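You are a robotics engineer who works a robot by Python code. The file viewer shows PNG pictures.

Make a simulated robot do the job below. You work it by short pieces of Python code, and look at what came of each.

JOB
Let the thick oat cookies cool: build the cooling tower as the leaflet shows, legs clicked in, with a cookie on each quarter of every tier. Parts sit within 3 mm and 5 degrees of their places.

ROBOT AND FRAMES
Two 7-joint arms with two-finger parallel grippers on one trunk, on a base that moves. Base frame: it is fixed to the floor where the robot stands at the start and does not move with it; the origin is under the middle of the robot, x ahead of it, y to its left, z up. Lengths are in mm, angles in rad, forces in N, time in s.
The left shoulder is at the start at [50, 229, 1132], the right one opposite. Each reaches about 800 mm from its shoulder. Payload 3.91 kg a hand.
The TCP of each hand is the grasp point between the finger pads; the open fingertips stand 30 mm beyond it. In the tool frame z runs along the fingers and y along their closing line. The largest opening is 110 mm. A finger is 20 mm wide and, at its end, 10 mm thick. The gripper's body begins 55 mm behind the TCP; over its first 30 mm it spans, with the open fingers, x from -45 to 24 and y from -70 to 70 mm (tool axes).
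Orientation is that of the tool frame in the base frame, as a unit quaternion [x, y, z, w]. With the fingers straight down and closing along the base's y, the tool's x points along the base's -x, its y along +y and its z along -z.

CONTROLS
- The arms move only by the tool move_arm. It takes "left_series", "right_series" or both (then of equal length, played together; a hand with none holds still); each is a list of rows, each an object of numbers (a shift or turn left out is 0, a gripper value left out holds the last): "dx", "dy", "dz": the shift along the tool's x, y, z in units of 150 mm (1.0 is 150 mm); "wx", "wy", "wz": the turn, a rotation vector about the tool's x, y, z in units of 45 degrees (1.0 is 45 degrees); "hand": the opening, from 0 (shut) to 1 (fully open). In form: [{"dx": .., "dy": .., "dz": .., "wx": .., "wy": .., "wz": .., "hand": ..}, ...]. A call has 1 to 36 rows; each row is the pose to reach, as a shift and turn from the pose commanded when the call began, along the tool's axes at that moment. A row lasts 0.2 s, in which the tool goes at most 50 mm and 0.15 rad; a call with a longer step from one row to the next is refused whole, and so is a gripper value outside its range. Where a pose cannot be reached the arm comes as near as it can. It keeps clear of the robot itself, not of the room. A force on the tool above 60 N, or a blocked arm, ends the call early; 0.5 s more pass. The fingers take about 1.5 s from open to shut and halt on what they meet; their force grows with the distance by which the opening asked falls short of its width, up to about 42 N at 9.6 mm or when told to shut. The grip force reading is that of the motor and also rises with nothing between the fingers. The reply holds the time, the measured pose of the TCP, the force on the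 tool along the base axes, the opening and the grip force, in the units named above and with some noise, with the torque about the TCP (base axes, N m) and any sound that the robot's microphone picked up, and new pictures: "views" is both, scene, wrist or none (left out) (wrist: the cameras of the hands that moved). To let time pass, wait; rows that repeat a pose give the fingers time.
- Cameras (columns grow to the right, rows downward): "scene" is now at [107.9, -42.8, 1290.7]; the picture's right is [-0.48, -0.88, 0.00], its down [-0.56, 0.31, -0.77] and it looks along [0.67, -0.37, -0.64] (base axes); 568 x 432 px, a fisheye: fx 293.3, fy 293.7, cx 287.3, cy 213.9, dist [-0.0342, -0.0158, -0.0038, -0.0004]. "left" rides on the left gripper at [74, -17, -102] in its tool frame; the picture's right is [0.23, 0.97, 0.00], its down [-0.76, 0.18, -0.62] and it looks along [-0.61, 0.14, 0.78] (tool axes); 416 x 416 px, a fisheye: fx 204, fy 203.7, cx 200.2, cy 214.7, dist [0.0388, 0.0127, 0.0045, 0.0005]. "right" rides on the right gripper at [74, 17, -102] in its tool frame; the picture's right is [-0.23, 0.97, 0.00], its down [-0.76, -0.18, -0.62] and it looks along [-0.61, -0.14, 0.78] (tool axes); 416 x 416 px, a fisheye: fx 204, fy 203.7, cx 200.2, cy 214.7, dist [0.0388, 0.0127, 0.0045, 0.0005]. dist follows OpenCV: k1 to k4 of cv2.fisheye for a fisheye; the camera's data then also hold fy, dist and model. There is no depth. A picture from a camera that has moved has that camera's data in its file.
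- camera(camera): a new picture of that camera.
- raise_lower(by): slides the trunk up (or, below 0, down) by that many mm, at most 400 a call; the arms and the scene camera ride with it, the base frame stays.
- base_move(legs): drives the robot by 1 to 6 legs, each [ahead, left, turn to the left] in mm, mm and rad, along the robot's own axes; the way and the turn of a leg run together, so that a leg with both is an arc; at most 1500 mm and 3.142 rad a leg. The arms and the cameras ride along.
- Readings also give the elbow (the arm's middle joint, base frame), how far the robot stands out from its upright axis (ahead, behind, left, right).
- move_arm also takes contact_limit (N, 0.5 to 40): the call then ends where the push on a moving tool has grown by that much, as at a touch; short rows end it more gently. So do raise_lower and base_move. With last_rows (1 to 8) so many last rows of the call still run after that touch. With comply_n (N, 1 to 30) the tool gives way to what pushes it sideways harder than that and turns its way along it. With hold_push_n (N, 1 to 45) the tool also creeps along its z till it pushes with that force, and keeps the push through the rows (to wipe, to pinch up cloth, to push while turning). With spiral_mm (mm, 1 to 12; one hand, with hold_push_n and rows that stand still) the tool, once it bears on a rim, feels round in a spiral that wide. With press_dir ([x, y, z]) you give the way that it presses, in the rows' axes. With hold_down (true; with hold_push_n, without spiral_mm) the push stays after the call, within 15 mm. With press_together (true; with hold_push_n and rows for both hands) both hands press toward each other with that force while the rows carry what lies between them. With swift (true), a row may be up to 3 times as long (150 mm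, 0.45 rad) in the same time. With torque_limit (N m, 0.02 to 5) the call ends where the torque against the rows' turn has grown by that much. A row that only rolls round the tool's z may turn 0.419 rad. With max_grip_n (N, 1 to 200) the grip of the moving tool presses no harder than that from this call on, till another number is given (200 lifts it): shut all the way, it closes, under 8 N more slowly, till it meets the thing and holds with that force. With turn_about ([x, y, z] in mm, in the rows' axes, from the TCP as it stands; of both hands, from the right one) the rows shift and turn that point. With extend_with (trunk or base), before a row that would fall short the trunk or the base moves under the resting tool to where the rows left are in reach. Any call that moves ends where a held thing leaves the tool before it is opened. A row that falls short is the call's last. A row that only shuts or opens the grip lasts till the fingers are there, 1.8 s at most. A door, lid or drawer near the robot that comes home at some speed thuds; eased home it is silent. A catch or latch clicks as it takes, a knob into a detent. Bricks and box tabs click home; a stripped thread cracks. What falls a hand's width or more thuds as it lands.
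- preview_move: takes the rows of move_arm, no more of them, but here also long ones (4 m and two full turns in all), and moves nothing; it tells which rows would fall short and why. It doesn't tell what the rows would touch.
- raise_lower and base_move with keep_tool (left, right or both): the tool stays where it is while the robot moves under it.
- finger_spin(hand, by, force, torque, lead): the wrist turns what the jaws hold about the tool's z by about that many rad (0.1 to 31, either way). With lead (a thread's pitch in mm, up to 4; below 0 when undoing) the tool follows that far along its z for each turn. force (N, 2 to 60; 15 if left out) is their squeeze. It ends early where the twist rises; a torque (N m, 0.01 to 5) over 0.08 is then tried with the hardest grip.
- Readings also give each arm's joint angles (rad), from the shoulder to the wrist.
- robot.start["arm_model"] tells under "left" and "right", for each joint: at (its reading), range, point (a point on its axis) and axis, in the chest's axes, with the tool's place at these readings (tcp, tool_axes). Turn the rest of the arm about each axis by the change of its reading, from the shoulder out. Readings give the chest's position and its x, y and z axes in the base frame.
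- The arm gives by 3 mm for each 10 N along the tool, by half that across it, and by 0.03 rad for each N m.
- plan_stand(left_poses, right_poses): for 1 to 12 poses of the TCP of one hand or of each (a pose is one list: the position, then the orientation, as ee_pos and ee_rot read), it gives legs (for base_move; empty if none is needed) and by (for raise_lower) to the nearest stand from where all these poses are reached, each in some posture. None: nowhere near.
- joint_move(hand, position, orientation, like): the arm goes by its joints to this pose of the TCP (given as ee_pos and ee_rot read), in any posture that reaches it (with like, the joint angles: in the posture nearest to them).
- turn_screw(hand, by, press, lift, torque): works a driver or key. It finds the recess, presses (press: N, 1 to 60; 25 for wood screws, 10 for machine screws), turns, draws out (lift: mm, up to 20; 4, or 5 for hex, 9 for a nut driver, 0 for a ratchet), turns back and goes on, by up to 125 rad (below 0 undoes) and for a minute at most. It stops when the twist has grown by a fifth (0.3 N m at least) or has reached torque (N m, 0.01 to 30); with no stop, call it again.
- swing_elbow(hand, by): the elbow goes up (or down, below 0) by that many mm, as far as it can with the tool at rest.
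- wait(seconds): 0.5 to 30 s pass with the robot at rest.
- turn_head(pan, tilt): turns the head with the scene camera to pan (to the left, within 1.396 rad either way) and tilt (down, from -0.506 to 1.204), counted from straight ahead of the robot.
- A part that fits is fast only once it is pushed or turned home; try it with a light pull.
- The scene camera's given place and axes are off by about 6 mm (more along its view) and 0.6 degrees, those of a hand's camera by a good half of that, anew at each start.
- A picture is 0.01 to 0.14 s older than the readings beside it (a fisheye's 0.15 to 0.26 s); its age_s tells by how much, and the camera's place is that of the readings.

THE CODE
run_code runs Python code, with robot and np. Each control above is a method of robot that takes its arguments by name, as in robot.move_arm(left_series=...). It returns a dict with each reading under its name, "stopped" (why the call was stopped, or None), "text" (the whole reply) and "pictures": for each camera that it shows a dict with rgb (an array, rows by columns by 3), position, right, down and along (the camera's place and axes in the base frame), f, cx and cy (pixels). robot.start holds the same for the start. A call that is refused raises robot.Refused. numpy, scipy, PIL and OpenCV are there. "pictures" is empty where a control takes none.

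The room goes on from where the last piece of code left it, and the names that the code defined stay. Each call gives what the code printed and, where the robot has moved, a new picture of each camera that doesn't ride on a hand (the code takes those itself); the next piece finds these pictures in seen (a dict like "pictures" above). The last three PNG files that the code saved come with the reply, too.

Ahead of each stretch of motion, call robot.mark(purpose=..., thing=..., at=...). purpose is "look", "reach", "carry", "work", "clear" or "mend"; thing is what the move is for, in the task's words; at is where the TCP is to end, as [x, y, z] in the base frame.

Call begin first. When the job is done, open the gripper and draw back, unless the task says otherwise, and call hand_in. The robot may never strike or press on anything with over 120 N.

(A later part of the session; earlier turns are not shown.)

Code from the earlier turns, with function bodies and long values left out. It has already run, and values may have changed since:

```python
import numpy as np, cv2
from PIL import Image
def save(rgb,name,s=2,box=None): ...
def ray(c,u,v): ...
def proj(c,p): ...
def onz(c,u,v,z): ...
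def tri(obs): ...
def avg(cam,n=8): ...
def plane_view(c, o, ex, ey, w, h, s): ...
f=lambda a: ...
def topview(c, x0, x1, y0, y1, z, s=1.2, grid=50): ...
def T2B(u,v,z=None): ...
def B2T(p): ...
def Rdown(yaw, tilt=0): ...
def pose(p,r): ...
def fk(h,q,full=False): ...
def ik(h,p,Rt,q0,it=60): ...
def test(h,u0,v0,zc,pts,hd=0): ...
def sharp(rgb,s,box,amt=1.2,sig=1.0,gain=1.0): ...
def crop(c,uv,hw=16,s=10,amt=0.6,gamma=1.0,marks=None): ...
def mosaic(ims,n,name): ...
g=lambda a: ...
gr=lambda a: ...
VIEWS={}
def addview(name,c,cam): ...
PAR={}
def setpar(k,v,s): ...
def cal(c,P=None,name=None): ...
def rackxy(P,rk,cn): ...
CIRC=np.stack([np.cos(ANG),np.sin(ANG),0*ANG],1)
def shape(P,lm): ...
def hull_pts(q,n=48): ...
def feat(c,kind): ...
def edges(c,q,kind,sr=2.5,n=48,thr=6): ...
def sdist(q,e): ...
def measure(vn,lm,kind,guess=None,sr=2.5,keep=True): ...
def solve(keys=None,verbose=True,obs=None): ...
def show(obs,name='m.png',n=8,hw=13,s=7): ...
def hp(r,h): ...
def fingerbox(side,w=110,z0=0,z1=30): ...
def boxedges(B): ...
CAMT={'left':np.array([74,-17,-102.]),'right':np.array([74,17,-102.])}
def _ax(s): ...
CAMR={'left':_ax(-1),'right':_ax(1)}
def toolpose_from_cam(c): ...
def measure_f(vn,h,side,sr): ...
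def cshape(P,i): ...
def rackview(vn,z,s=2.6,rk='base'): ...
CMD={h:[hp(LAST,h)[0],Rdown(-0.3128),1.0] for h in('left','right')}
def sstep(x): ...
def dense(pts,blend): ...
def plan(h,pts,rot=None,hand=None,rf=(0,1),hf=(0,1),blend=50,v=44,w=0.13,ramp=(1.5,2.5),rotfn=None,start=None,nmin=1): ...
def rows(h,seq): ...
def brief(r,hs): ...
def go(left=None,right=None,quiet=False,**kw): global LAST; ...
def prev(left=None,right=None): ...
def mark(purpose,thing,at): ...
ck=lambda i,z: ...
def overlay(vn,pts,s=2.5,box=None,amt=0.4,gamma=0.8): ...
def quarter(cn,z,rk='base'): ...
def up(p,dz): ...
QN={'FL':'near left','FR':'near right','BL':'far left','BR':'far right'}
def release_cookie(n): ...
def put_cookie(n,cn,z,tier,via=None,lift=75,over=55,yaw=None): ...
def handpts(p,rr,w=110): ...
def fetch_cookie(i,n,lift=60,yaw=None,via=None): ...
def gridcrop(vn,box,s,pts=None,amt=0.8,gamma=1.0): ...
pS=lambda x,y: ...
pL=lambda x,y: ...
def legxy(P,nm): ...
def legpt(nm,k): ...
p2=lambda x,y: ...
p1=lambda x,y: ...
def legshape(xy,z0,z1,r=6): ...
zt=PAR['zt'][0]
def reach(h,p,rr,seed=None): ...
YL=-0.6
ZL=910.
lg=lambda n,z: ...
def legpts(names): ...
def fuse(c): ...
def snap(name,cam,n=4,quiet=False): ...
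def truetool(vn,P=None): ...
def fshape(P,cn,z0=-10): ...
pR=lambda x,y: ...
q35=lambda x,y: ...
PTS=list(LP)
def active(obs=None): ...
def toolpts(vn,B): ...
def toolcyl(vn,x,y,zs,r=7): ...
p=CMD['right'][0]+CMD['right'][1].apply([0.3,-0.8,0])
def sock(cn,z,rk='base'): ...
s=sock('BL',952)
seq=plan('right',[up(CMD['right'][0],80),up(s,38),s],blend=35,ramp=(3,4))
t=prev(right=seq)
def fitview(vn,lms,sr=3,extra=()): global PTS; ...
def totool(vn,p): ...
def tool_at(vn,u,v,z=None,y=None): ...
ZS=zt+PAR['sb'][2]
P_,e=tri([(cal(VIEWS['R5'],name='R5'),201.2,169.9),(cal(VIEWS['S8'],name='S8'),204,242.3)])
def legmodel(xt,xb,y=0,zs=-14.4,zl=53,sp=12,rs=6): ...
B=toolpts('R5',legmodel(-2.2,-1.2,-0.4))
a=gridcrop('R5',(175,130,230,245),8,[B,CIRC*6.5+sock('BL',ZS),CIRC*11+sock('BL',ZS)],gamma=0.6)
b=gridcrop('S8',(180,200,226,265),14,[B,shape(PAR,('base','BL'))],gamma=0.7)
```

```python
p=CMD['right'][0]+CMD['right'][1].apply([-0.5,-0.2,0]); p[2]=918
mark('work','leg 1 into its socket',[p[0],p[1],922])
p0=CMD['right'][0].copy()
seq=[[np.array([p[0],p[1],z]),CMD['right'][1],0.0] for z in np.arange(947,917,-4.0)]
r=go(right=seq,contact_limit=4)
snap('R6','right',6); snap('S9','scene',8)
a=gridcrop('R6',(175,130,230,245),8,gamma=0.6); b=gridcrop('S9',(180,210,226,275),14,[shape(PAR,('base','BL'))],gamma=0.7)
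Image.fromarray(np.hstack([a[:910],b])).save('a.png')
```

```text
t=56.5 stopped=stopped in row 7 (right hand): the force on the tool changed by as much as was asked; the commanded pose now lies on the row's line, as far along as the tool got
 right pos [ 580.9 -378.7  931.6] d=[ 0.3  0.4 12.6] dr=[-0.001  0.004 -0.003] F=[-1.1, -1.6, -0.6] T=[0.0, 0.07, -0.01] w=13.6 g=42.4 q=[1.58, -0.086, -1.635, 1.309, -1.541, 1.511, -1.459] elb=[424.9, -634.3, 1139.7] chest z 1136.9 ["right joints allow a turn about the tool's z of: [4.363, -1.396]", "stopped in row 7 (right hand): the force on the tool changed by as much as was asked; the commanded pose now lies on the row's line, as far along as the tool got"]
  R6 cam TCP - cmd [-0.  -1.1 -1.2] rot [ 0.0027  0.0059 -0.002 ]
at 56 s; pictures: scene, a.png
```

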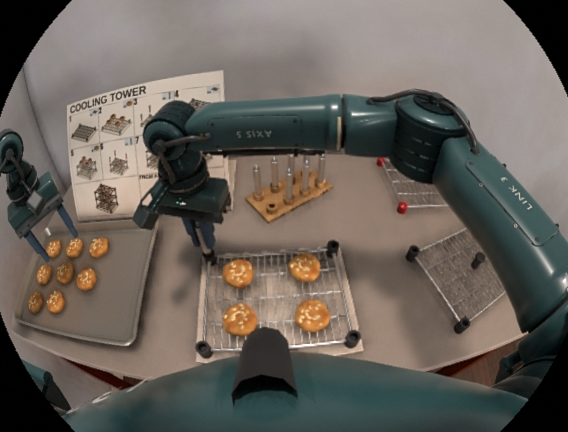

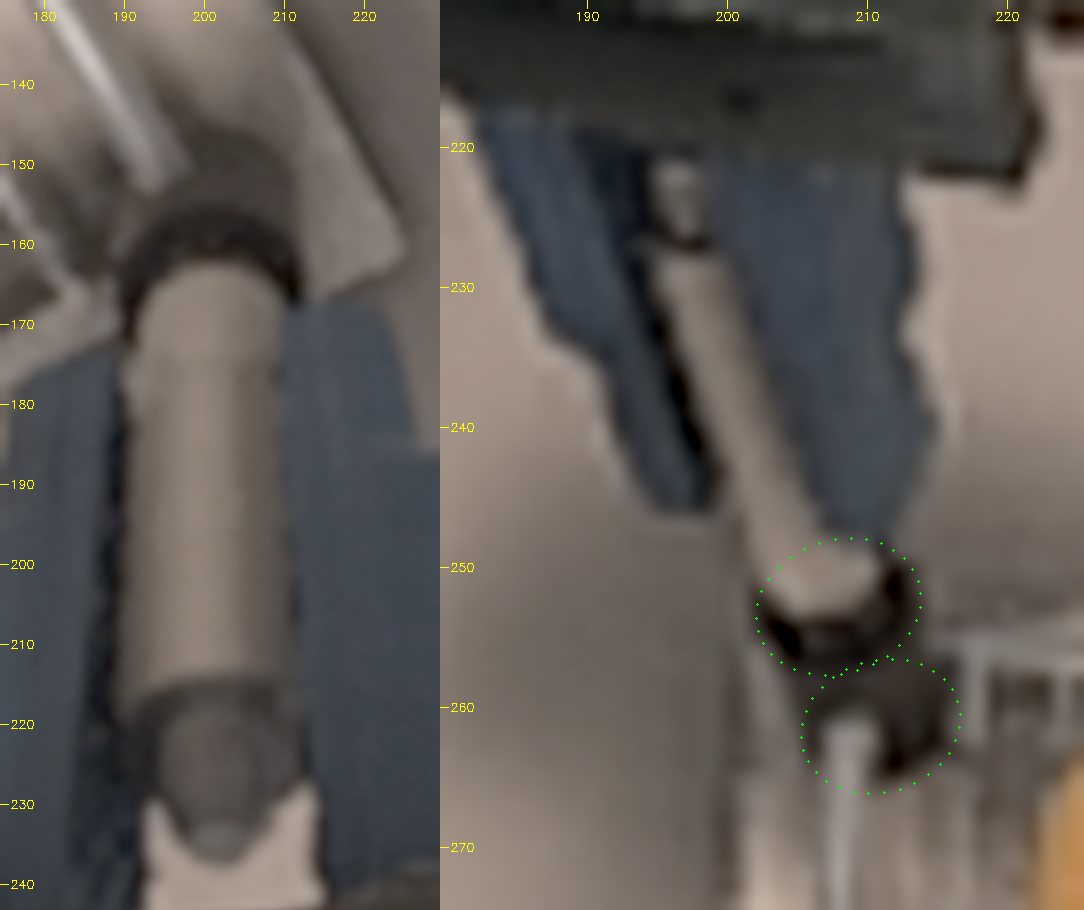

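```python
CMD['right'][0]=np.array([p[0],p[1],931.0])
q=CMD['right'][0]+np.array([-0.2,-0.3,0])
seq=[[np.array([q[0],q[1],z]),CMD['right'][1],0.0] for z in np.arange(928,912,-3.0)]
r=go(right=seq,contact_limit=20)
snap('R7','right',6); snap('S10','scene',8)
a=gridcrop('R7',(175,130,230,245),8,gamma=0.6); b=gridcrop('S10',(180,210,226,275),14,[shape(PAR,('base','BL'))],gamma=0.7)
Image.fromarray(np.hstack([a[:910],b])).save('a.png')
```

```text
t=58.5 stopped=stopped in row 6 (right hand): the force on the tool changed by as much as was asked; the commanded pose now lies on the row's line, as far along as the tool got
 right pos [ 580.  -381.   922.2] d=[-0.4 -1.6  9.2] dr=[ 0.001  0.004 -0.003] F=[-2.5, 0.6, 3.3] T=[0.02, 0.06, 0.01] w=13.6 g=41.8 q=[1.566, -0.086, -1.646, 1.307, -1.552, 1.497, -1.459] elb=[422.4, -633.1, 1132.5] chest z 1136.8 ["right joints allow a turn about the tool's z of: [4.538, -1.396]", 'heard: snap', "stopped in row 6 (right hand): the force on the tool changed by as much as was asked; the commanded pose now lies on the row's line, as far along as the tool got"]
  R7 cam TCP - cmd [ 0.3  1.8 -0.2] rot [0.0033 0.0056 0.0003]
at 58 s; pictures: scene, a.png
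```

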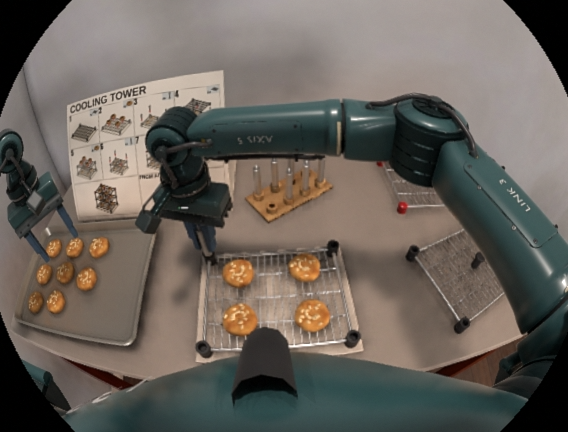

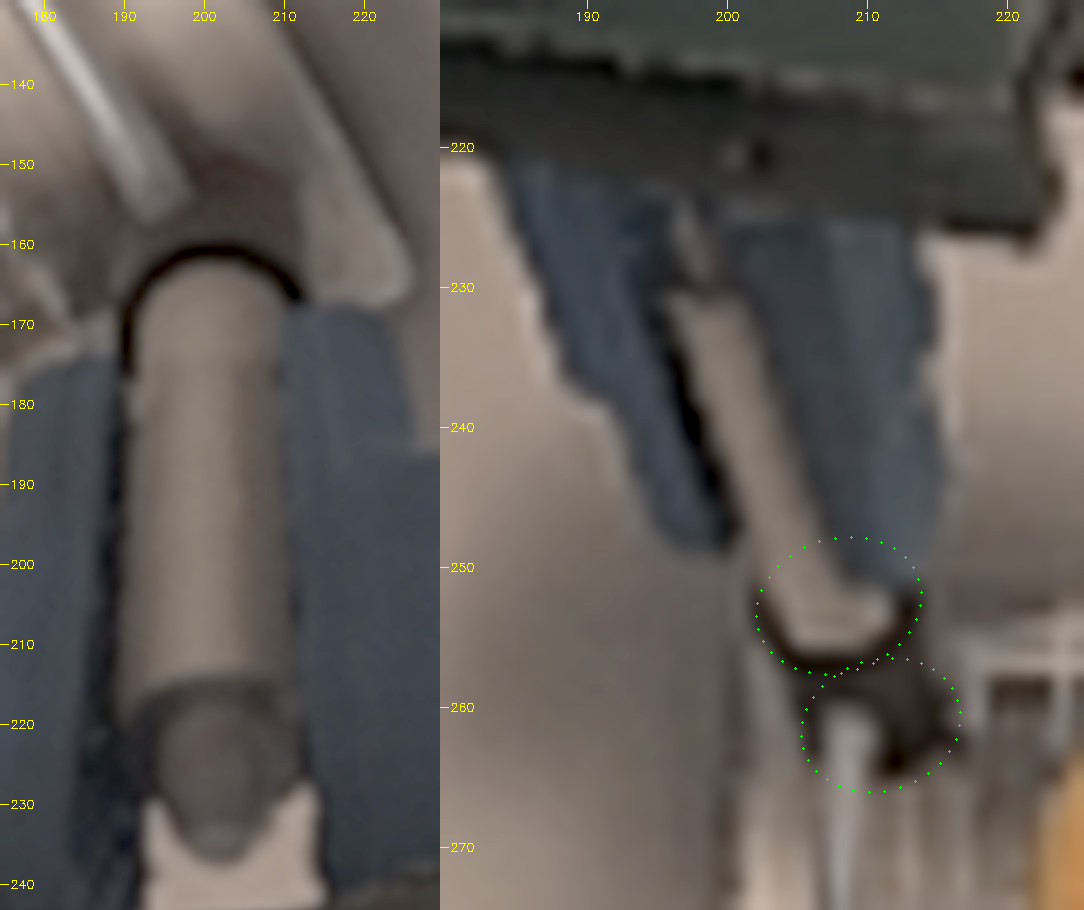

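```python
CMD['right'][0]=np.array([q[0],q[1],922.0])
LOFF=np.array([1.0,-1.3,0])
def release_leg(n):
    mark('clear',f'leg {n}',CMD['right'][0])
    return go(right=[[CMD['right'][0],CMD['right'][1],28/110]],quiet=True)
def fetch_leg(name,n,lift=68,rot=None,over=78,via=None,z=None):
    tg=lg(name,ZL if z is None else z)+LOFF; mark('reach',f'leg {n} in the holder',tg)
    seq=plan('right',[up(CMD['right'][0],lift)]+(via or [])+[up(tg,over),tg],rot or Rdown(YL),28/110,rf=(.2,.7),blend=22,ramp=(3,5))
    t=prev(right=seq); assert t.startswith('every row'),t
    r=go(right=seq); assert not r['stopped']
    return seq
def leg_view(vn,extra=None,z=None):
    z=ZL if z is None else z
    a=gridcrop(vn,(160,130,240,250),8,gamma=0.6); b=gridcrop(vn,(160,130,240,250),8,[toolcyl(vn,0,-0.6,[51.5,-14.4])]+(extra or []),gamma=0.6)
    return np.hstack([a,b])
tg=lg('n2',ZL)+LOFF
print(np.round([x[0] for x in plan('right',[up(CMD['right'][0],68),up(tg,78),tg],blend=22,ramp=(3,5))]).tolist())
release_leg(1)
fetch_leg('n2',2)
snap('R8','right',6); snap('S11','scene',8)
Image.fromarray(leg_view('R8')).save('a.png')
```

```text
[[580.0, -379.0, 929.0], [580.0, -379.0, 951.0], [583.0, -385.0, 985.0], [601.0, -423.0, 990.0], [619.0, -463.0, 989.0], [637.0, -502.0, 989.0], [655.0, -541.0, 988.0], [670.0, -574.0, 979.0], [671.0, -576.0, 949.0], [671.0, -576.0, 927.0], [671.0, -576.0, 914.0], [671.0, -576.0, 910.0]]
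t=62.4 stopped=None
 right pos [ 670.4 -574.8  909. ] d=[-0.5  1.3 -1. ] dr=[-0.001 -0.002 -0.001] F=[-0.6, -0.1, 0.5] T=[-0.01, 0.01, 0.03] w=27.3 g=0.0 q=[1.529, 0.157, -1.63, 0.988, -1.569, 1.492, -2.023] elb=[403.6, -706.9, 1123.0] chest z 1136.9 ["right joints allow a turn about the tool's z of: [4.887, -0.873]"]
  R8 cam TCP - cmd [-0.4 -0.4  0.1] rot [ 0.0019 -0.0001 -0.0004]
at 62 s; pictures: scene, a.png
```

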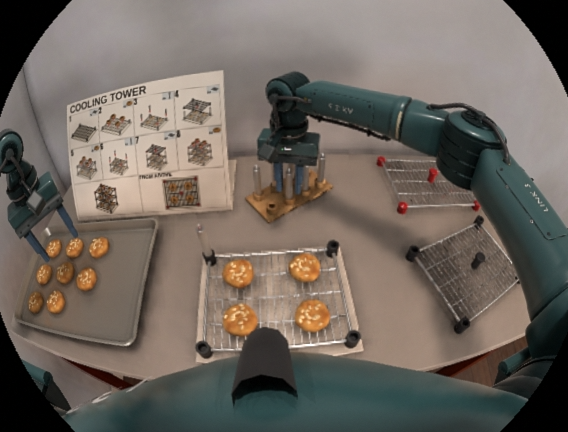

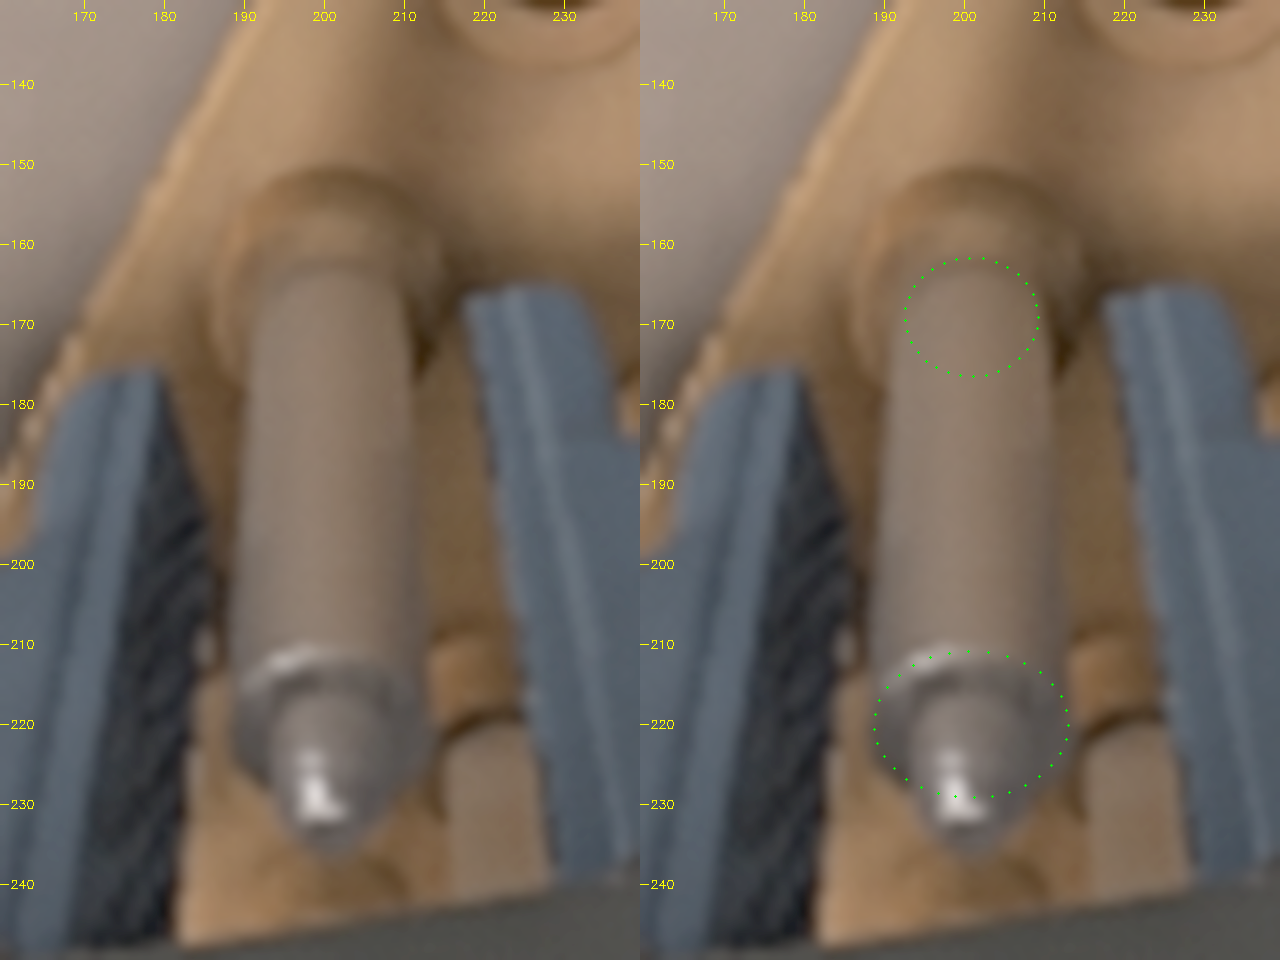

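```python
def grip_leg():
    r=go(right=[[CMD['right'][0],CMD['right'][1],0.0]],quiet=True); print(' grip',r['right_width'],r['right_wrist_force']); assert 12<r['right_width']<15.5
SOFF=np.array([0,-0.4,0])
def carry_leg(n,cn,tier,zh,zc,rk='base',lift=80,via=None,rot=None,off=None):
    s=sock(cn,zh,rk)+(SOFF if off is None else off)
    mark('carry',f'leg {n} to the {QN[cn]} socket of the {tier} tier',up(s,-28))
    seq=plan('right',[up(CMD['right'][0],lift)]+(via or [])+[np.array([s[0],s[1],zc]),s],rot,rf=(.2,.8),blend=30,ramp=(3,5))
    t=prev(right=seq); assert t.startswith('every row'),t
    r=go(right=seq); assert not r['stopped']
def hover_view(vn,cn,rk='base',zs=None):
    zs=ZS if zs is None else zs
    fitview(vn,[(rk,cn)])
    s=totool(vn,sock(cn,zs,rk)); print(' socket in tool',s.round(1))
    a=gridcrop(vn,(175,130,230,245),9,gamma=0.55); b=gridcrop(vn,(175,130,230,245),9,[toolcyl(vn,0,-0.6,[51.5,-14.4]),CIRC*6.5+sock(cn,zs,rk),shape(PAR,(rk,cn))],gamma=0.55)
    return np.hstack([a,b]),s
grip_leg()
carry_leg(2,'FL','bottom',950,990)
snap('R9','right',6); snap('S12','scene',8)
im,s=hover_view('R9','FL'); Image.fromarray(im).save('a.png')
```

```text
grip 13.6 [-0.7, 0.2, 0.2]
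t=66.4 stopped=None
 right pos [ 412.  -323.5  949. ] d=[-0.7  0.8 -1. ] dr=[-0.001 -0.002 -0.001] F=[0.5, 0.3, -0.2] T=[-0.04, 0.0, 0.01] w=13.6 g=42.2 q=[1.648, -0.12, -1.613, 1.871, -1.513, 1.499, -0.866] elb=[423.1, -624.1, 1163.3] chest z 1137.0 ["right joints allow a turn about the tool's z of: [3.84, -2.094]"]
  R9 cam TCP - cmd [-0.8  1.9 -0.7] rot [ 0.0016  0.0008 -0.0005]
R9 v [ 3.261e-01 -5.944e-01 -1.701e-01  3.000e-04  2.000e-04  0.000e+00] [0.11]
 socket in tool [-1.8 -0.9 78.4]
at 66 s; pictures: scene, a.png
```

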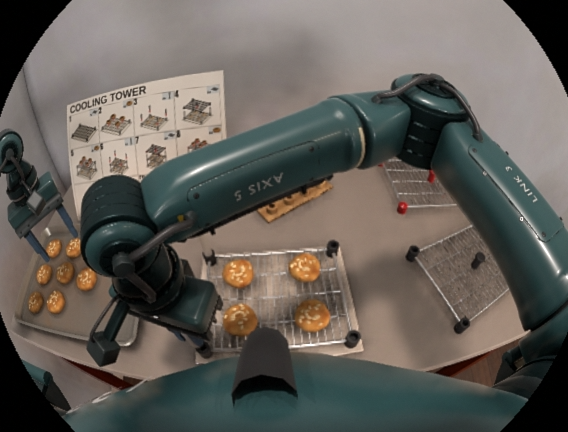

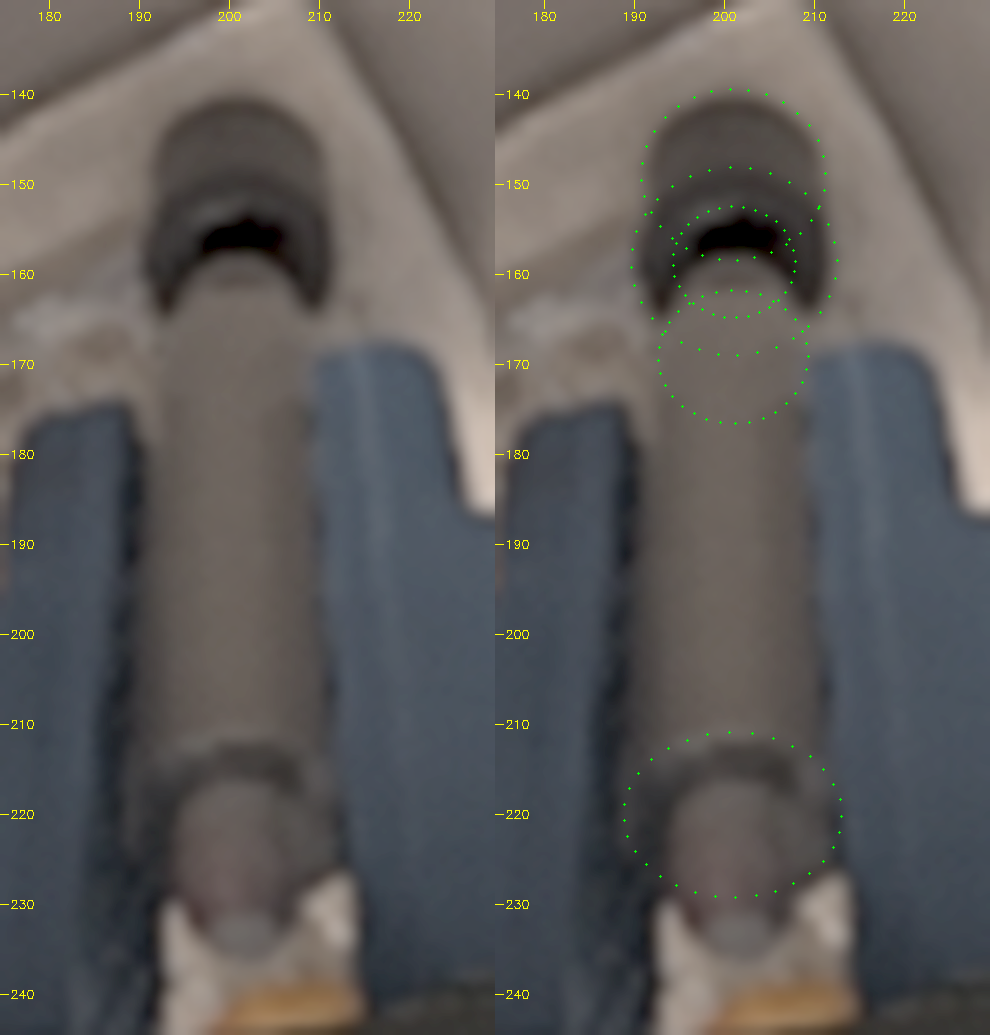

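```python
def insert_leg(n,corr,zseat,lim=22):
    p0=CMD['right'][0].copy(); ya=CMD['right'][1].apply([0,1,0]); ya[2]=0; ya/=np.linalg.norm(ya); xa=np.array([-ya[1],ya[0],0])
    p=p0+corr[0]*xa+corr[1]*ya
    mark('work',f'leg {n} into its socket',[p[0],p[1],zseat])
    seq=[[np.array([p[0],p[1],z]),CMD['right'][1],0.0] for z in np.arange(p0[2]-4,zseat-13,-4.5)]
    r=go(right=seq,contact_limit=lim)
    if r['stopped']:
        c=robot.camera(camera='right')['pictures']['right']; c['cam']='right'
        CMD['right'][0]=np.array([p[0],p[1],0.5*(r['right_ee_pos'][2]+toolpose_from_cam(c)[0][2])])
    print(' z',CMD['right'][0][2].round(1),'snap' if 'snap' in r['text'] else 'NO SNAP')
    return r
r=insert_leg(2,(-1.75,-0.7),922)
snap('R10','right',6)
Image.fromarray(gridcrop('R10',(170,130,235,245),8,gamma=0.6)).save('a.png')
```

```text
t=68.9 stopped=stopped in row 9 (right hand): the force on the tool changed by as much as was asked; the commanded pose now lies on the row's line, as far along as the tool got
 right pos [ 412.7 -325.3  921.8] d=[-1.1  0.6 11.8] dr=[-0.001 -0.002 -0.001] F=[-0.2, -0.2, -0.4] T=[0.03, 0.01, -0.03] w=13.6 g=41.6 q=[1.606, -0.12, -1.674, 1.868, -1.571, 1.457, -0.869] elb=[425.4, -625.1, 1145.8] chest z 1136.8 ["right joints allow a turn about the tool's z of: [3.84, -2.094]", 'heard: snap', "stopped in row 9 (right hand): the force on the tool changed by as much as was asked; the commanded pose now lies on the row's line, as far along as the tool got"]
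 z 922.1 snap
  R10 cam TCP - cmd [-0.3  0.   0.3] rot [ 0.0023 -0.0001 -0.0008]
at 69 s; pictures: scene, a.png
```

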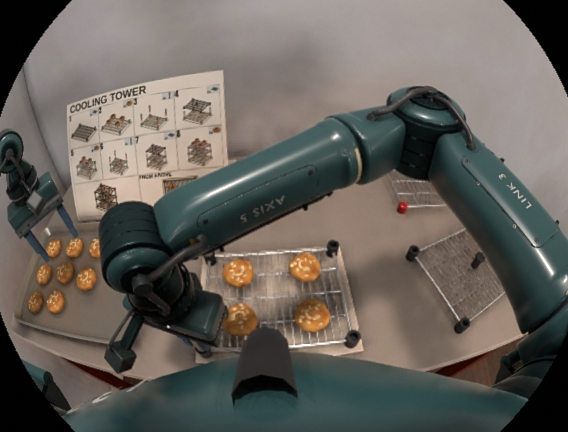

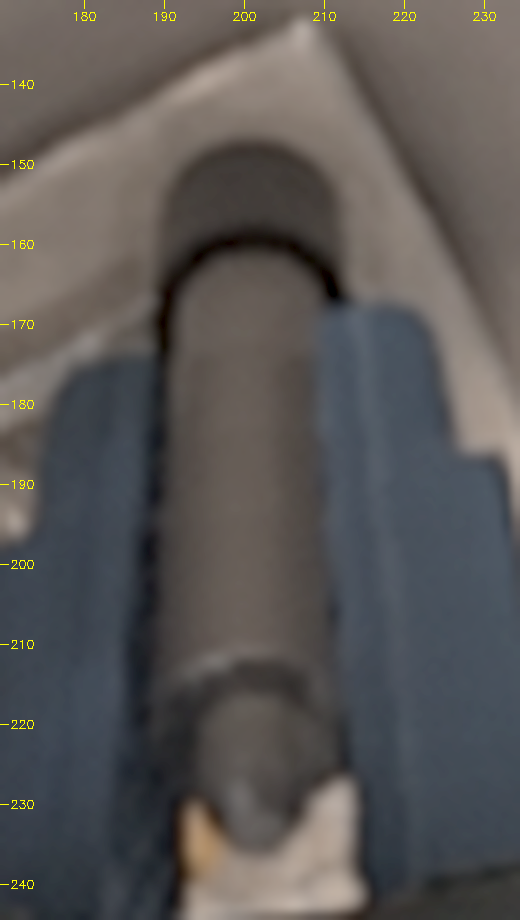

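```python
SOFF=np.array([0.85,-1.7,0])
def fetch_leg(name,n,lift=76,rot=None,over=84,via=None,z=None,close=True):
    tg=lg(name,ZL if z is None else z)+LOFF; mark('reach',f'leg {n} in the holder',tg)
    seq=plan('right',[up(CMD['right'][0],lift)]+(via or [])+[up(tg,over),tg],rot or Rdown(YL),28/110,rf=(.2,.7),blend=24,ramp=(3,5))
    if close: seq+=[seq[-1],[seq[-1][0],seq[-1][1],0.0]] if False else [[seq[-1][0],seq[-1][1],0.0]]
    t=prev(right=seq); assert t.startswith('every row'),t
    r=go(right=seq); assert not r['stopped']
    if close: assert 12<r['right_width']<15.5 and np.linalg.norm(r['right_wrist_force'])<6
release_leg(2)
fetch_leg('n3',3)
snap('R11','right',4); snap('S13','scene',8)
carry_leg(3,'FR','bottom',950,985)
snap('R12','right',6)
im,s=hover_view('R12','FR'); Image.fromarray(im).save('a.png'); Image.fromarray(leg_view('R11')).save('b.png')
```

```text
t=73.9 stopped=None
 right pos [ 681.9 -620.4  910.2] d=[-0.1 -0.5  0.2] dr=[-0.001 -0.002 -0.001] F=[0.0, -0.7, -0.1] T=[-0.01, -0.03, 0.01] w=13.9 g=41.8 q=[1.518, 0.185, -1.607, 0.881, -1.581, 1.501, -2.155] elb=[399.6, -714.3, 1122.0] chest z 1137.0 ["right joints allow a turn about the tool's z of: [5.061, -0.698]"]
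  R11 cam TCP - cmd [ 0.4 -0.8 -0.8] rot [ 0.0028 -0.0004 -0.0017]
t=77.4 stopped=None
 right pos [ 344.7 -538.4  949.6] d=[ 0.8  0.5 -0.4] dr=[-0.002  0.001 -0.001] F=[0.1, 0.0, 0.4] T=[-0.02, 0.01, -0.01] w=13.9 g=42.1 q=[1.604, 0.698, -1.593, 2.494, -1.559, 1.55, -1.058] elb=[296.2, -837.2, 1147.9] chest z 1137.7 ["right joints allow a turn about the tool's z of: [4.014, -1.92]"]
  R12 cam TCP - cmd [-0.9  0.5 -0.2] rot [ 0.0019 -0.0003 -0.0009]
R12 v [ 1.020e-02 -9.980e-02  1.689e-01 -0.000e+00  1.000e-04  1.000e-04] [0.14]
 socket in tool [ 1.3  0.4 79. ]
at 77 s; pictures: scene, a.png, b.png
```

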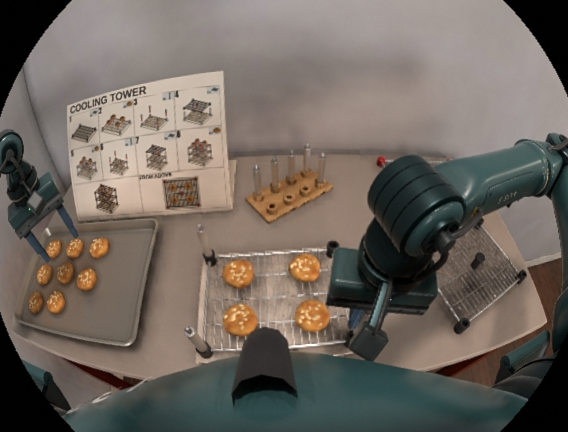

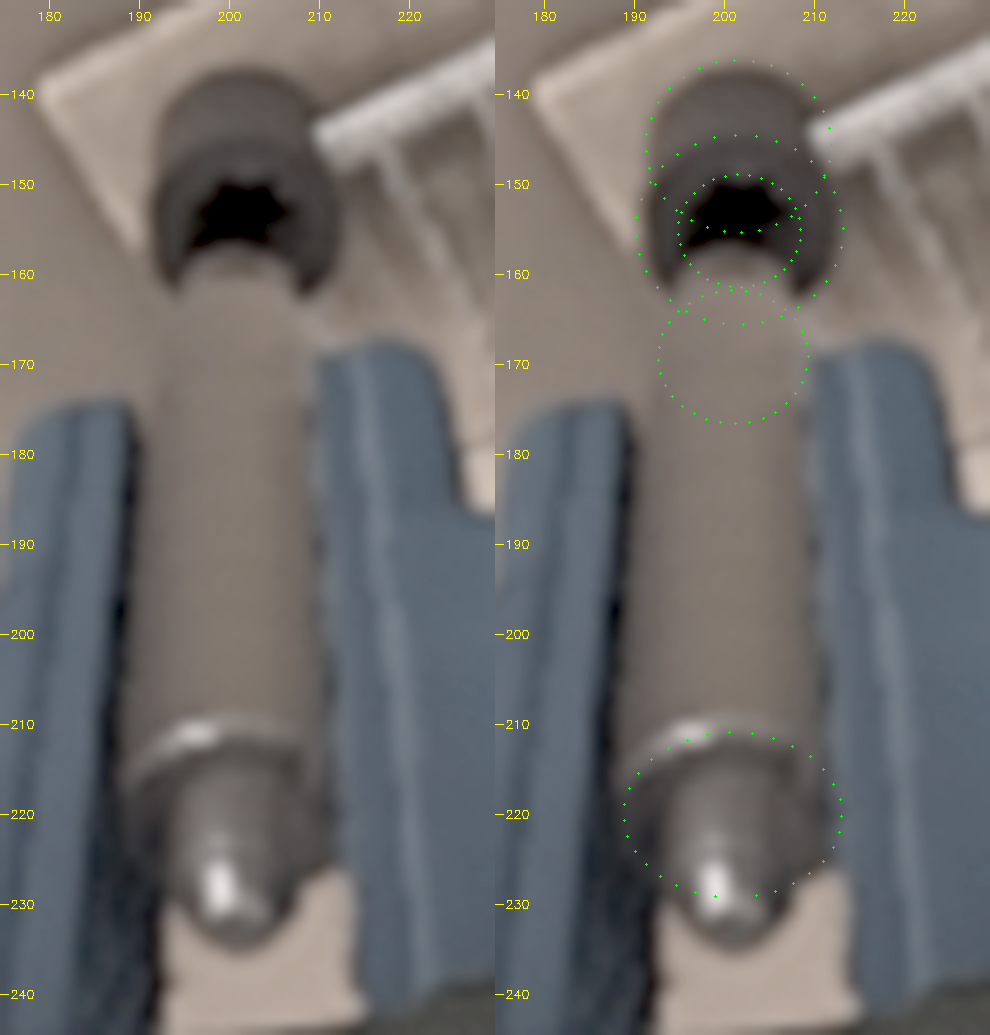

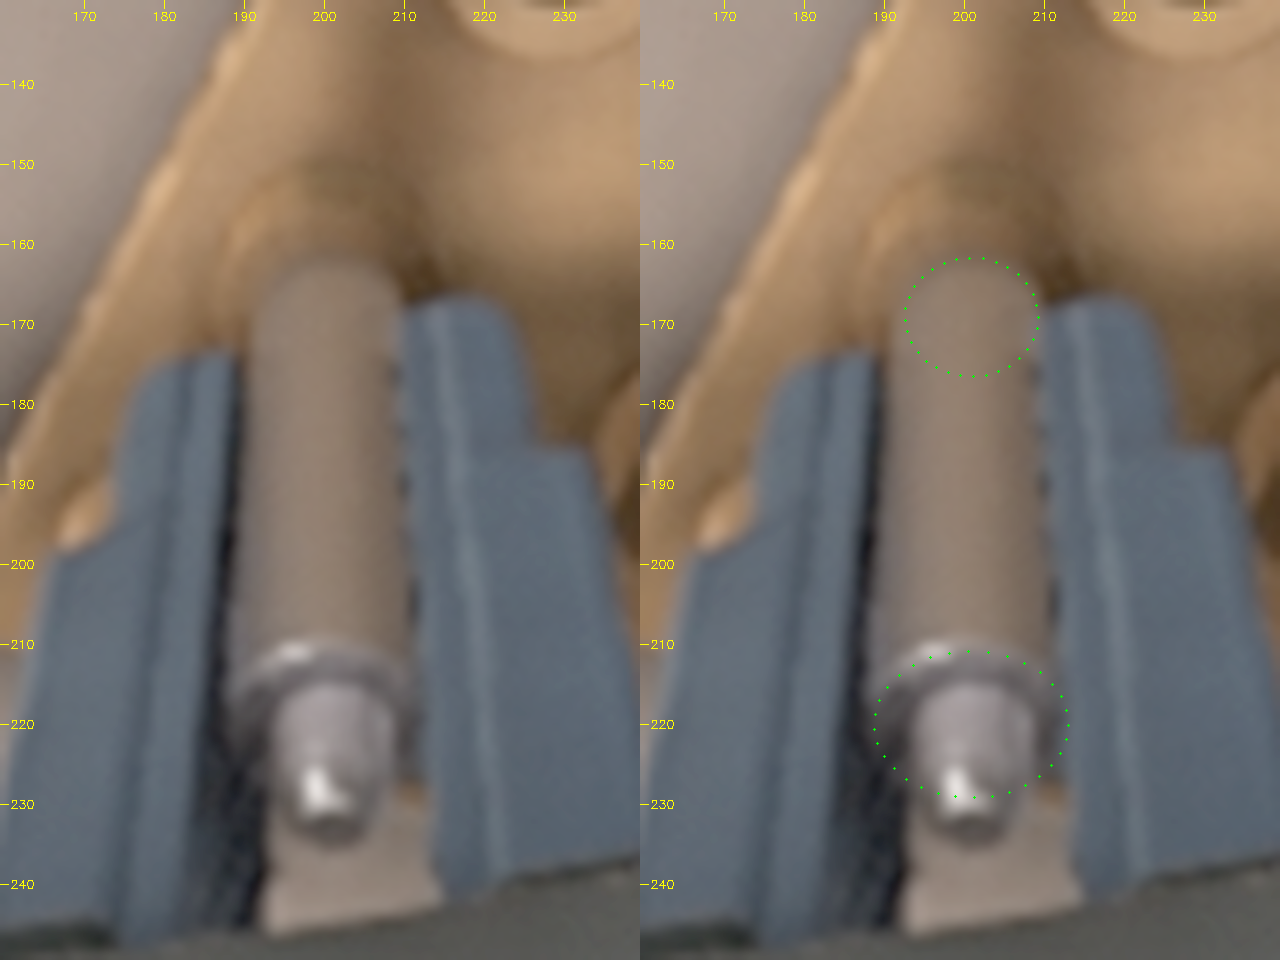

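```python
r=insert_leg(3,(0.2,0.6),922)
snap('R13','right',4)
a=gridcrop('R13',(175,130,230,245),9,gamma=0.6)
assert 'snap' in r['text'] and CMD['right'][0][2]<924
release_leg(3)
fetch_leg('n4',4)
snap('R14','right',4); snap('S14','scene',8)
carry_leg(4,'BR','bottom',950,985)
snap('R15','right',6); snap('S15','scene',8)
im,s=hover_view('R15','BR'); Image.fromarray(np.hstack([a,im])).save('a.png')
```

```text
t=79.8 stopped=stopped in row 9 (right hand): the force on the tool changed by as much as was asked; the commanded pose now lies on the row's line, as far along as the tool got
 right pos [ 345.7 -539.7  920.1] d=[ 1.6 -1.4 10.1] dr=[ 0.     0.    -0.001] F=[0.2, -1.4, 0.7] T=[-0.04, 0.0, 0.0] w=13.9 g=41.7 q=[1.548, 0.693, -1.677, 2.485, -1.679, 1.513, -1.056] elb=[299.8, -836.3, 1130.2] chest z 1140.3 ["right joints allow a turn about the tool's z of: [4.014, -1.92]", 'heard: snap', "stopped in row 9 (right hand): the force on the tool changed by as much as was asked; the commanded pose now lies on the row's line, as far along as the tool got"]
 z 921.4 snap
  R13 cam TCP - cmd [ 0.5 -0.8  1.3] rot [ 0.001  -0.0022 -0.0001]
t=84.6 stopped=None
 right pos [ 695.1 -665.3  911.1] d=[ 2.1 -1.6  1.1] dr=[ 0.     0.    -0.001] F=[0.0, -0.3, 1.2] T=[0.01, 0.01, -0.01] w=14.1 g=41.9 q=[1.51, 0.183, -1.59, 0.726, -1.59, 1.504, -2.309] elb=[394.9, -712.4, 1119.8] chest z 1140.2 ["right joints allow a turn about the tool's z of: [5.236, -0.698]"]
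  R14 cam TCP - cmd [ 1.7 -1.7 -0.3] rot [-0.0008 -0.0012 -0.0019]
t=87.3 stopped=None
 right pos [ 511.4 -594.1  948.6] d=[-0.1 -0.5 -1.4] dr=[ 0.     0.    -0.001] F=[-0.3, -0.3, -0.8] T=[0.01, -0.02, -0.01] w=14.1 g=41.8 q=[1.597, 0.623, -1.593, 1.864, -1.553, 1.559, -1.613] elb=[313.0, -822.2, 1141.0] chest z 1136.4 ["right joints allow a turn about the tool's z of: [4.538, -1.396]"]
  R15 cam TCP - cmd [-0.2 -0.6 -1.4] rot [ 0.0009  0.001  -0.0023]
R15 v [ 1.5098e+00  2.8700e-02  6.2600e-02 -0.0000e+00  9.0000e-04  3.0000e-04] [0.16]
 socket in tool [ 2.2 -0.2 78.1]
at 87 s; pictures: scene, a.png
```

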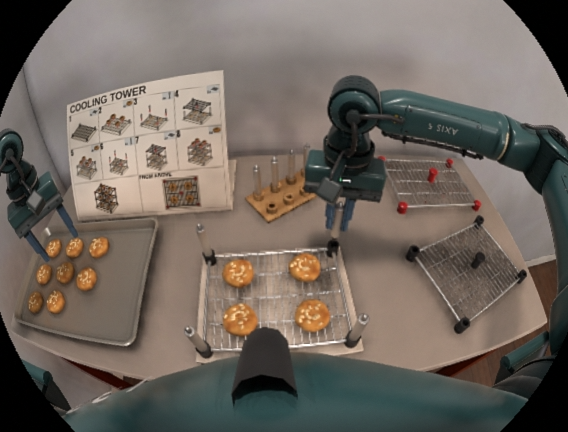

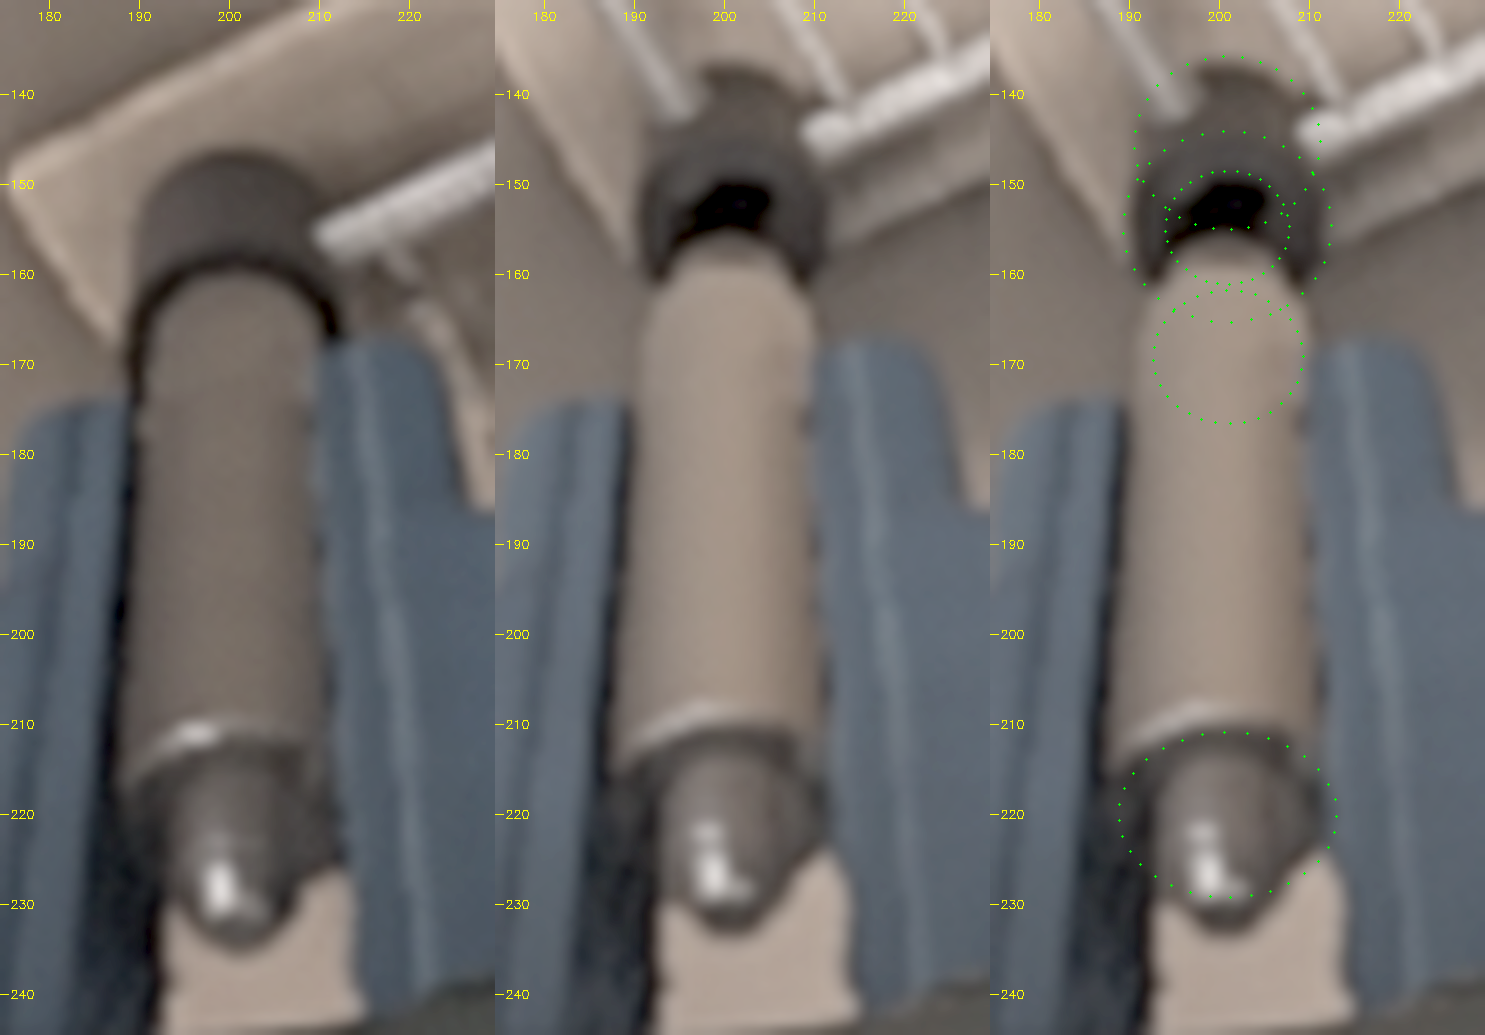

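```python
r=insert_leg(4,(-0.1,0.2),922)
snap('R16','right',4); snap('S16','scene',8)
a=gridcrop('R16',(175,130,230,245),9,gamma=0.6); Image.fromarray(a).save('a.png')
# posts: stem and cap
def post(rk,z0,z1,z2,rs,rc,P=None):
    xy=rackxy(P or PAR,rk,'C'); return np.vstack([CIRC*r_+[*xy,zt+z] for z,r_ in[(z0,rs),(z1,rc),(z2,rc)]])
ims=[]
for rk,vs in[('mid',['S1','S5','L1','R1']),('red',['S1','S2','S5','L1'])]:
    for vn in vs:
        q=proj(cal(VIEWS[vn],name=vn),post(rk,16,50,54,7.5,11)); ims.append(crop(VIEWS[vn],q.mean(0),14,14,0.5,0.65,q))
mosaic(ims,4,'m.png')
```

```text
t=89.8 stopped=stopped in row 9 (right hand): the force on the tool changed by as much as was asked; the commanded pose now lies on the row's line, as far along as the tool got
 right pos [ 512.7 -594.7  922.1] d=[ 1.  -1.2 12.1] dr=[ 0.     0.    -0.001] F=[0.4, -0.6, 3.6] T=[0.0, 0.03, 0.0] w=14.1 g=41.4 q=[1.546, 0.621, -1.62, 1.857, -1.609, 1.517, -1.614] elb=[317.6, -818.7, 1127.3] chest z 1136.2 ["right joints allow a turn about the tool's z of: [4.538, -1.396]", 'heard: snap', "stopped in row 9 (right hand): the force on the tool changed by as much as was asked; the commanded pose now lies on the row's line, as far along as the tool got"]
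 z 922.2 snap
  R16 cam TCP - cmd [ 1.2 -1.9  0.1] rot [-0.0026 -0.0008 -0.0013]
at 90 s; pictures: scene, a.png, m.png
```

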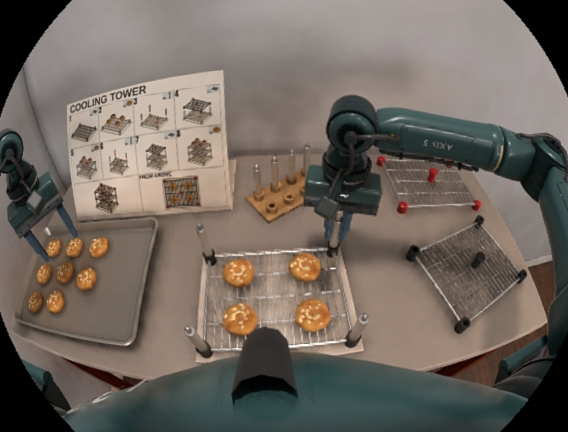

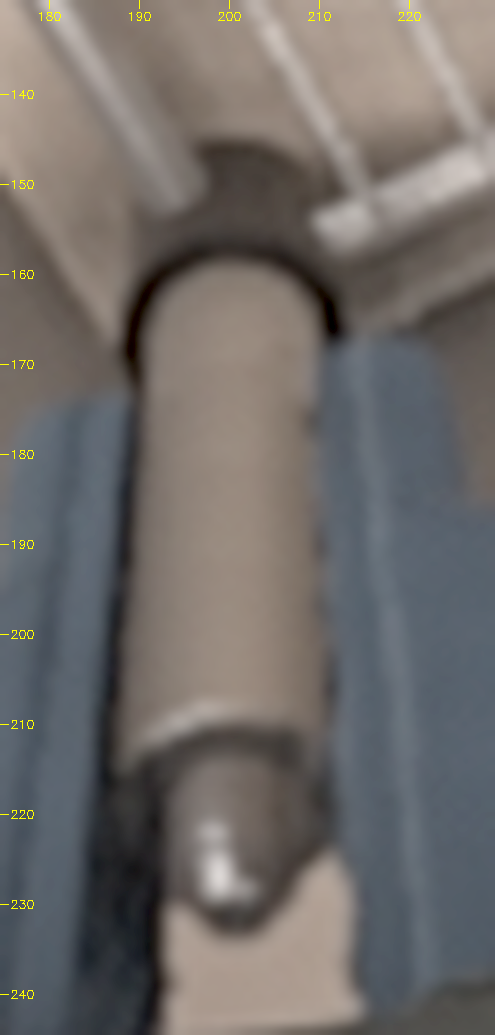

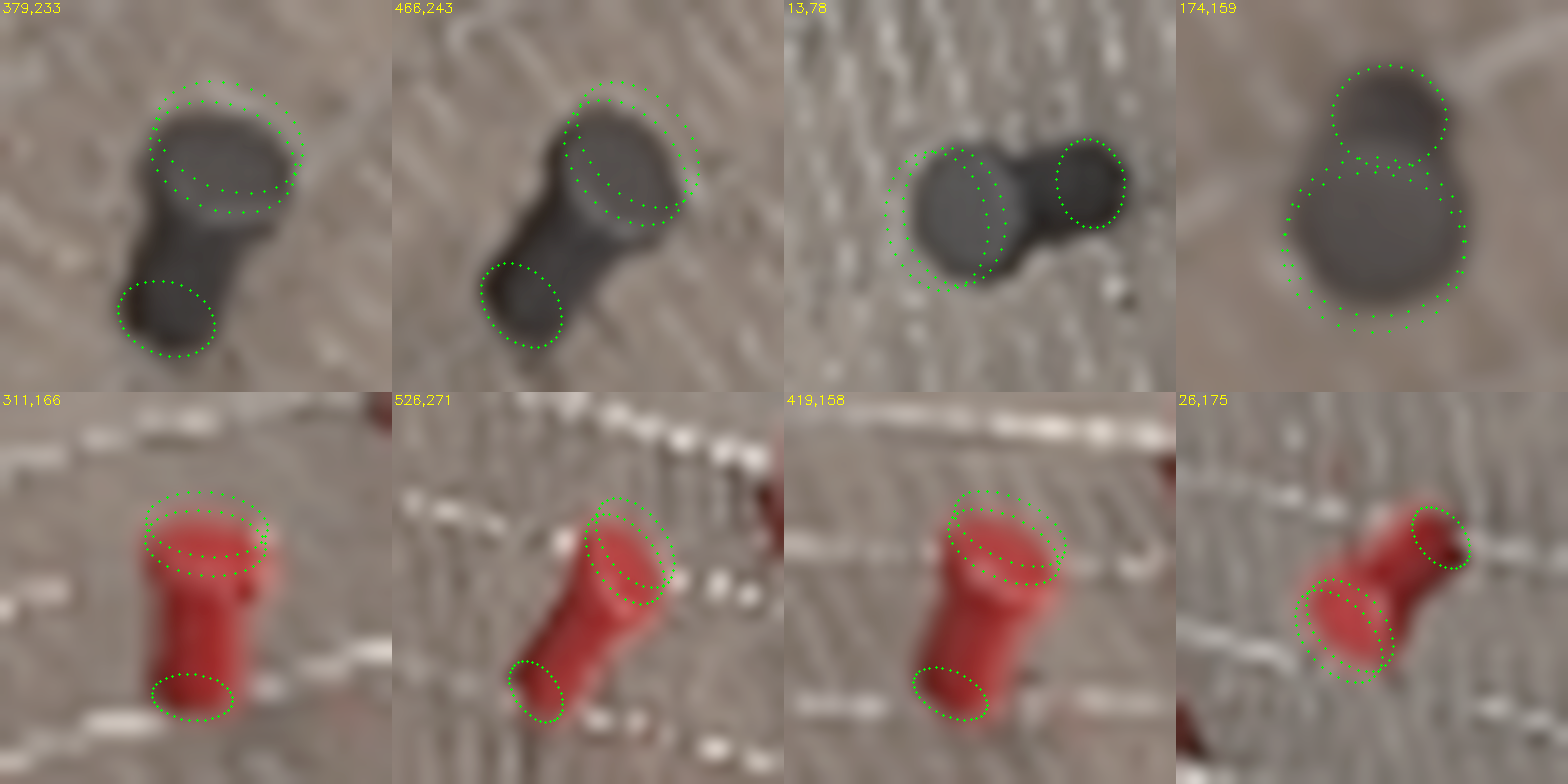

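```python
def camat(h,p,rr):
    M=rr.as_matrix()@CAMR[h]; c=dict(VIEWS['R1' if h=='right' else 'L1']); c['position']=np.array(p)+rr.apply(CAMT[h]); c['right'],c['down'],c['along']=M.T; return cal(c)
ZK=zt+56   # TCP height at the knob: fingertips 10 mm over the wires
pm=np.array([*rackxy(PAR,'mid','C'),ZK])
for rel in(0,-0.2,-0.4,-0.6,-0.8,-1.0,-1.3,-1.57):
    c=camat('right',pm,Rdown(PAR['mid'][2]+rel)); print(rel,{cn:proj(c,sock(cn,zt+13,'mid')).round().astype(int).tolist() for cn in QN})
for rel in(-0.3,-0.6):
    y0=PAR['mid'][2]+rel; y1=PAR['base'][2]+rel
    s1=plan('right',[up(CMD['right'][0],76),up(pm,80),pm],Rdown(y0),40/110,rf=(.2,.8),blend=35)
    pb=np.array([*rackxy(PAR,'base','C'),1010])
    s2=plan('right',[up(pm,150),up(pb,30),pb],Rdown(y1),start=s1[-1],blend=40)
    print(rel,len(s1),len(s2),prev(right=s1+s2),reach('right',pm,Rdown(y0))[0].round(2))
```

```text
0 {'FL': [334, 40], 'FR': [42, 115], 'BL': [319, 228], 'BR': [127, 259]}
-0.2 {'FL': [305, 9], 'FR': [43, 146], 'BL': [336, 209], 'BR': [148, 267]}
-0.4 {'FL': [267, -14], 'FR': [50, 175], 'BL': [349, 186], 'BR': [170, 273]}
-0.6 {'FL': [221, -26], 'FR': [61, 199], 'BL': [358, 159], 'BR': [192, 276]}
-0.8 {'FL': [173, -25], 'FR': [76, 220], 'BL': [362, 129], 'BR': [215, 275]}
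-1.0 {'FL': [129, -10], 'FR': [94, 237], 'BL': [359, 96], 'BR': [237, 272]}
-1.3 {'FL': [77, 30], 'FR': [123, 257], 'BL': [337, 45], 'BR': [270, 262]}
-1.57 {'FL': [51, 75], 'FR': [152, 269], 'BL': [299, 4], 'BR': [297, 247]}
-0.3 12 15 every row is in reach [ 1.61  1.53 -1.78  2.06 -1.65  1.42 -2.58]
-0.6 12 15 every row is in reach [ 1.61  1.53 -1.78  2.06 -1.65  1.42 -2.28]
at 90 s; pictures: scene
```

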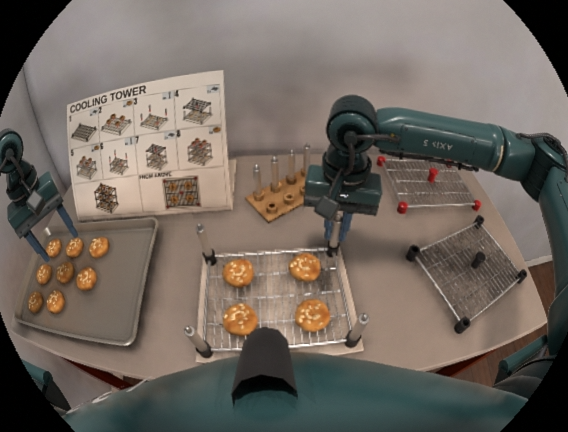

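```python
release_leg(4)
CMD['right'][0]=CMD['right'][0]+np.array([0.5,-0.5,0])
mark('reach','black rack (middle tier) by its knob',pm)
seq=plan('right',[up(CMD['right'][0],78),up(pm,85),pm],Rdown(YL),40/110,hf=(.2,.7),blend=30,ramp=(3,4))
t=prev(right=seq); assert t.startswith('every row'),t
r=go(right=seq)
snap('R17','right',6); snap('S17','scene',8)
fitview('R17',[('mid','FR'),('mid','BL')])
print(totool('R17',np.array([*rackxy(PAR,'mid','C'),zt+46])).round(1))
Image.fromarray(overlay('R17',[shape(PAR,('mid',c)) for c in QN]+[post('mid',16,43,49,8,11)],3.5,(0,0,416,280),gamma=0.7)).save('a.png')
```

```text
t=93.6 stopped=None
 right pos [ 344.9 -842.4  891.4] d=[ 0.7  0.5 -1.3] dr=[-0.002  0.001 -0.001] F=[-0.4, -0.5, 0.7] T=[0.0, -0.06, -0.02] w=39.9 g=0.1 q=[1.41, 1.531, -1.604, 2.056, -1.67, 1.403, -2.32] elb=[51.5, -884.9, 1133.5] chest z 1139.1 ["right joints allow a turn about the tool's z of: [5.236, -0.524]"]
  R17 cam TCP - cmd [ 0.7 -0.6 -0.9] rot [-0.0021  0.0005  0.0013]
R17 v [ 6.097e-01 -6.588e-01 -4.656e-01  4.000e-04  6.000e-04 -7.000e-04] [0.07, 0.18]
[-0.  -1.2  8.8]
at 94 s; pictures: scene, a.png
```

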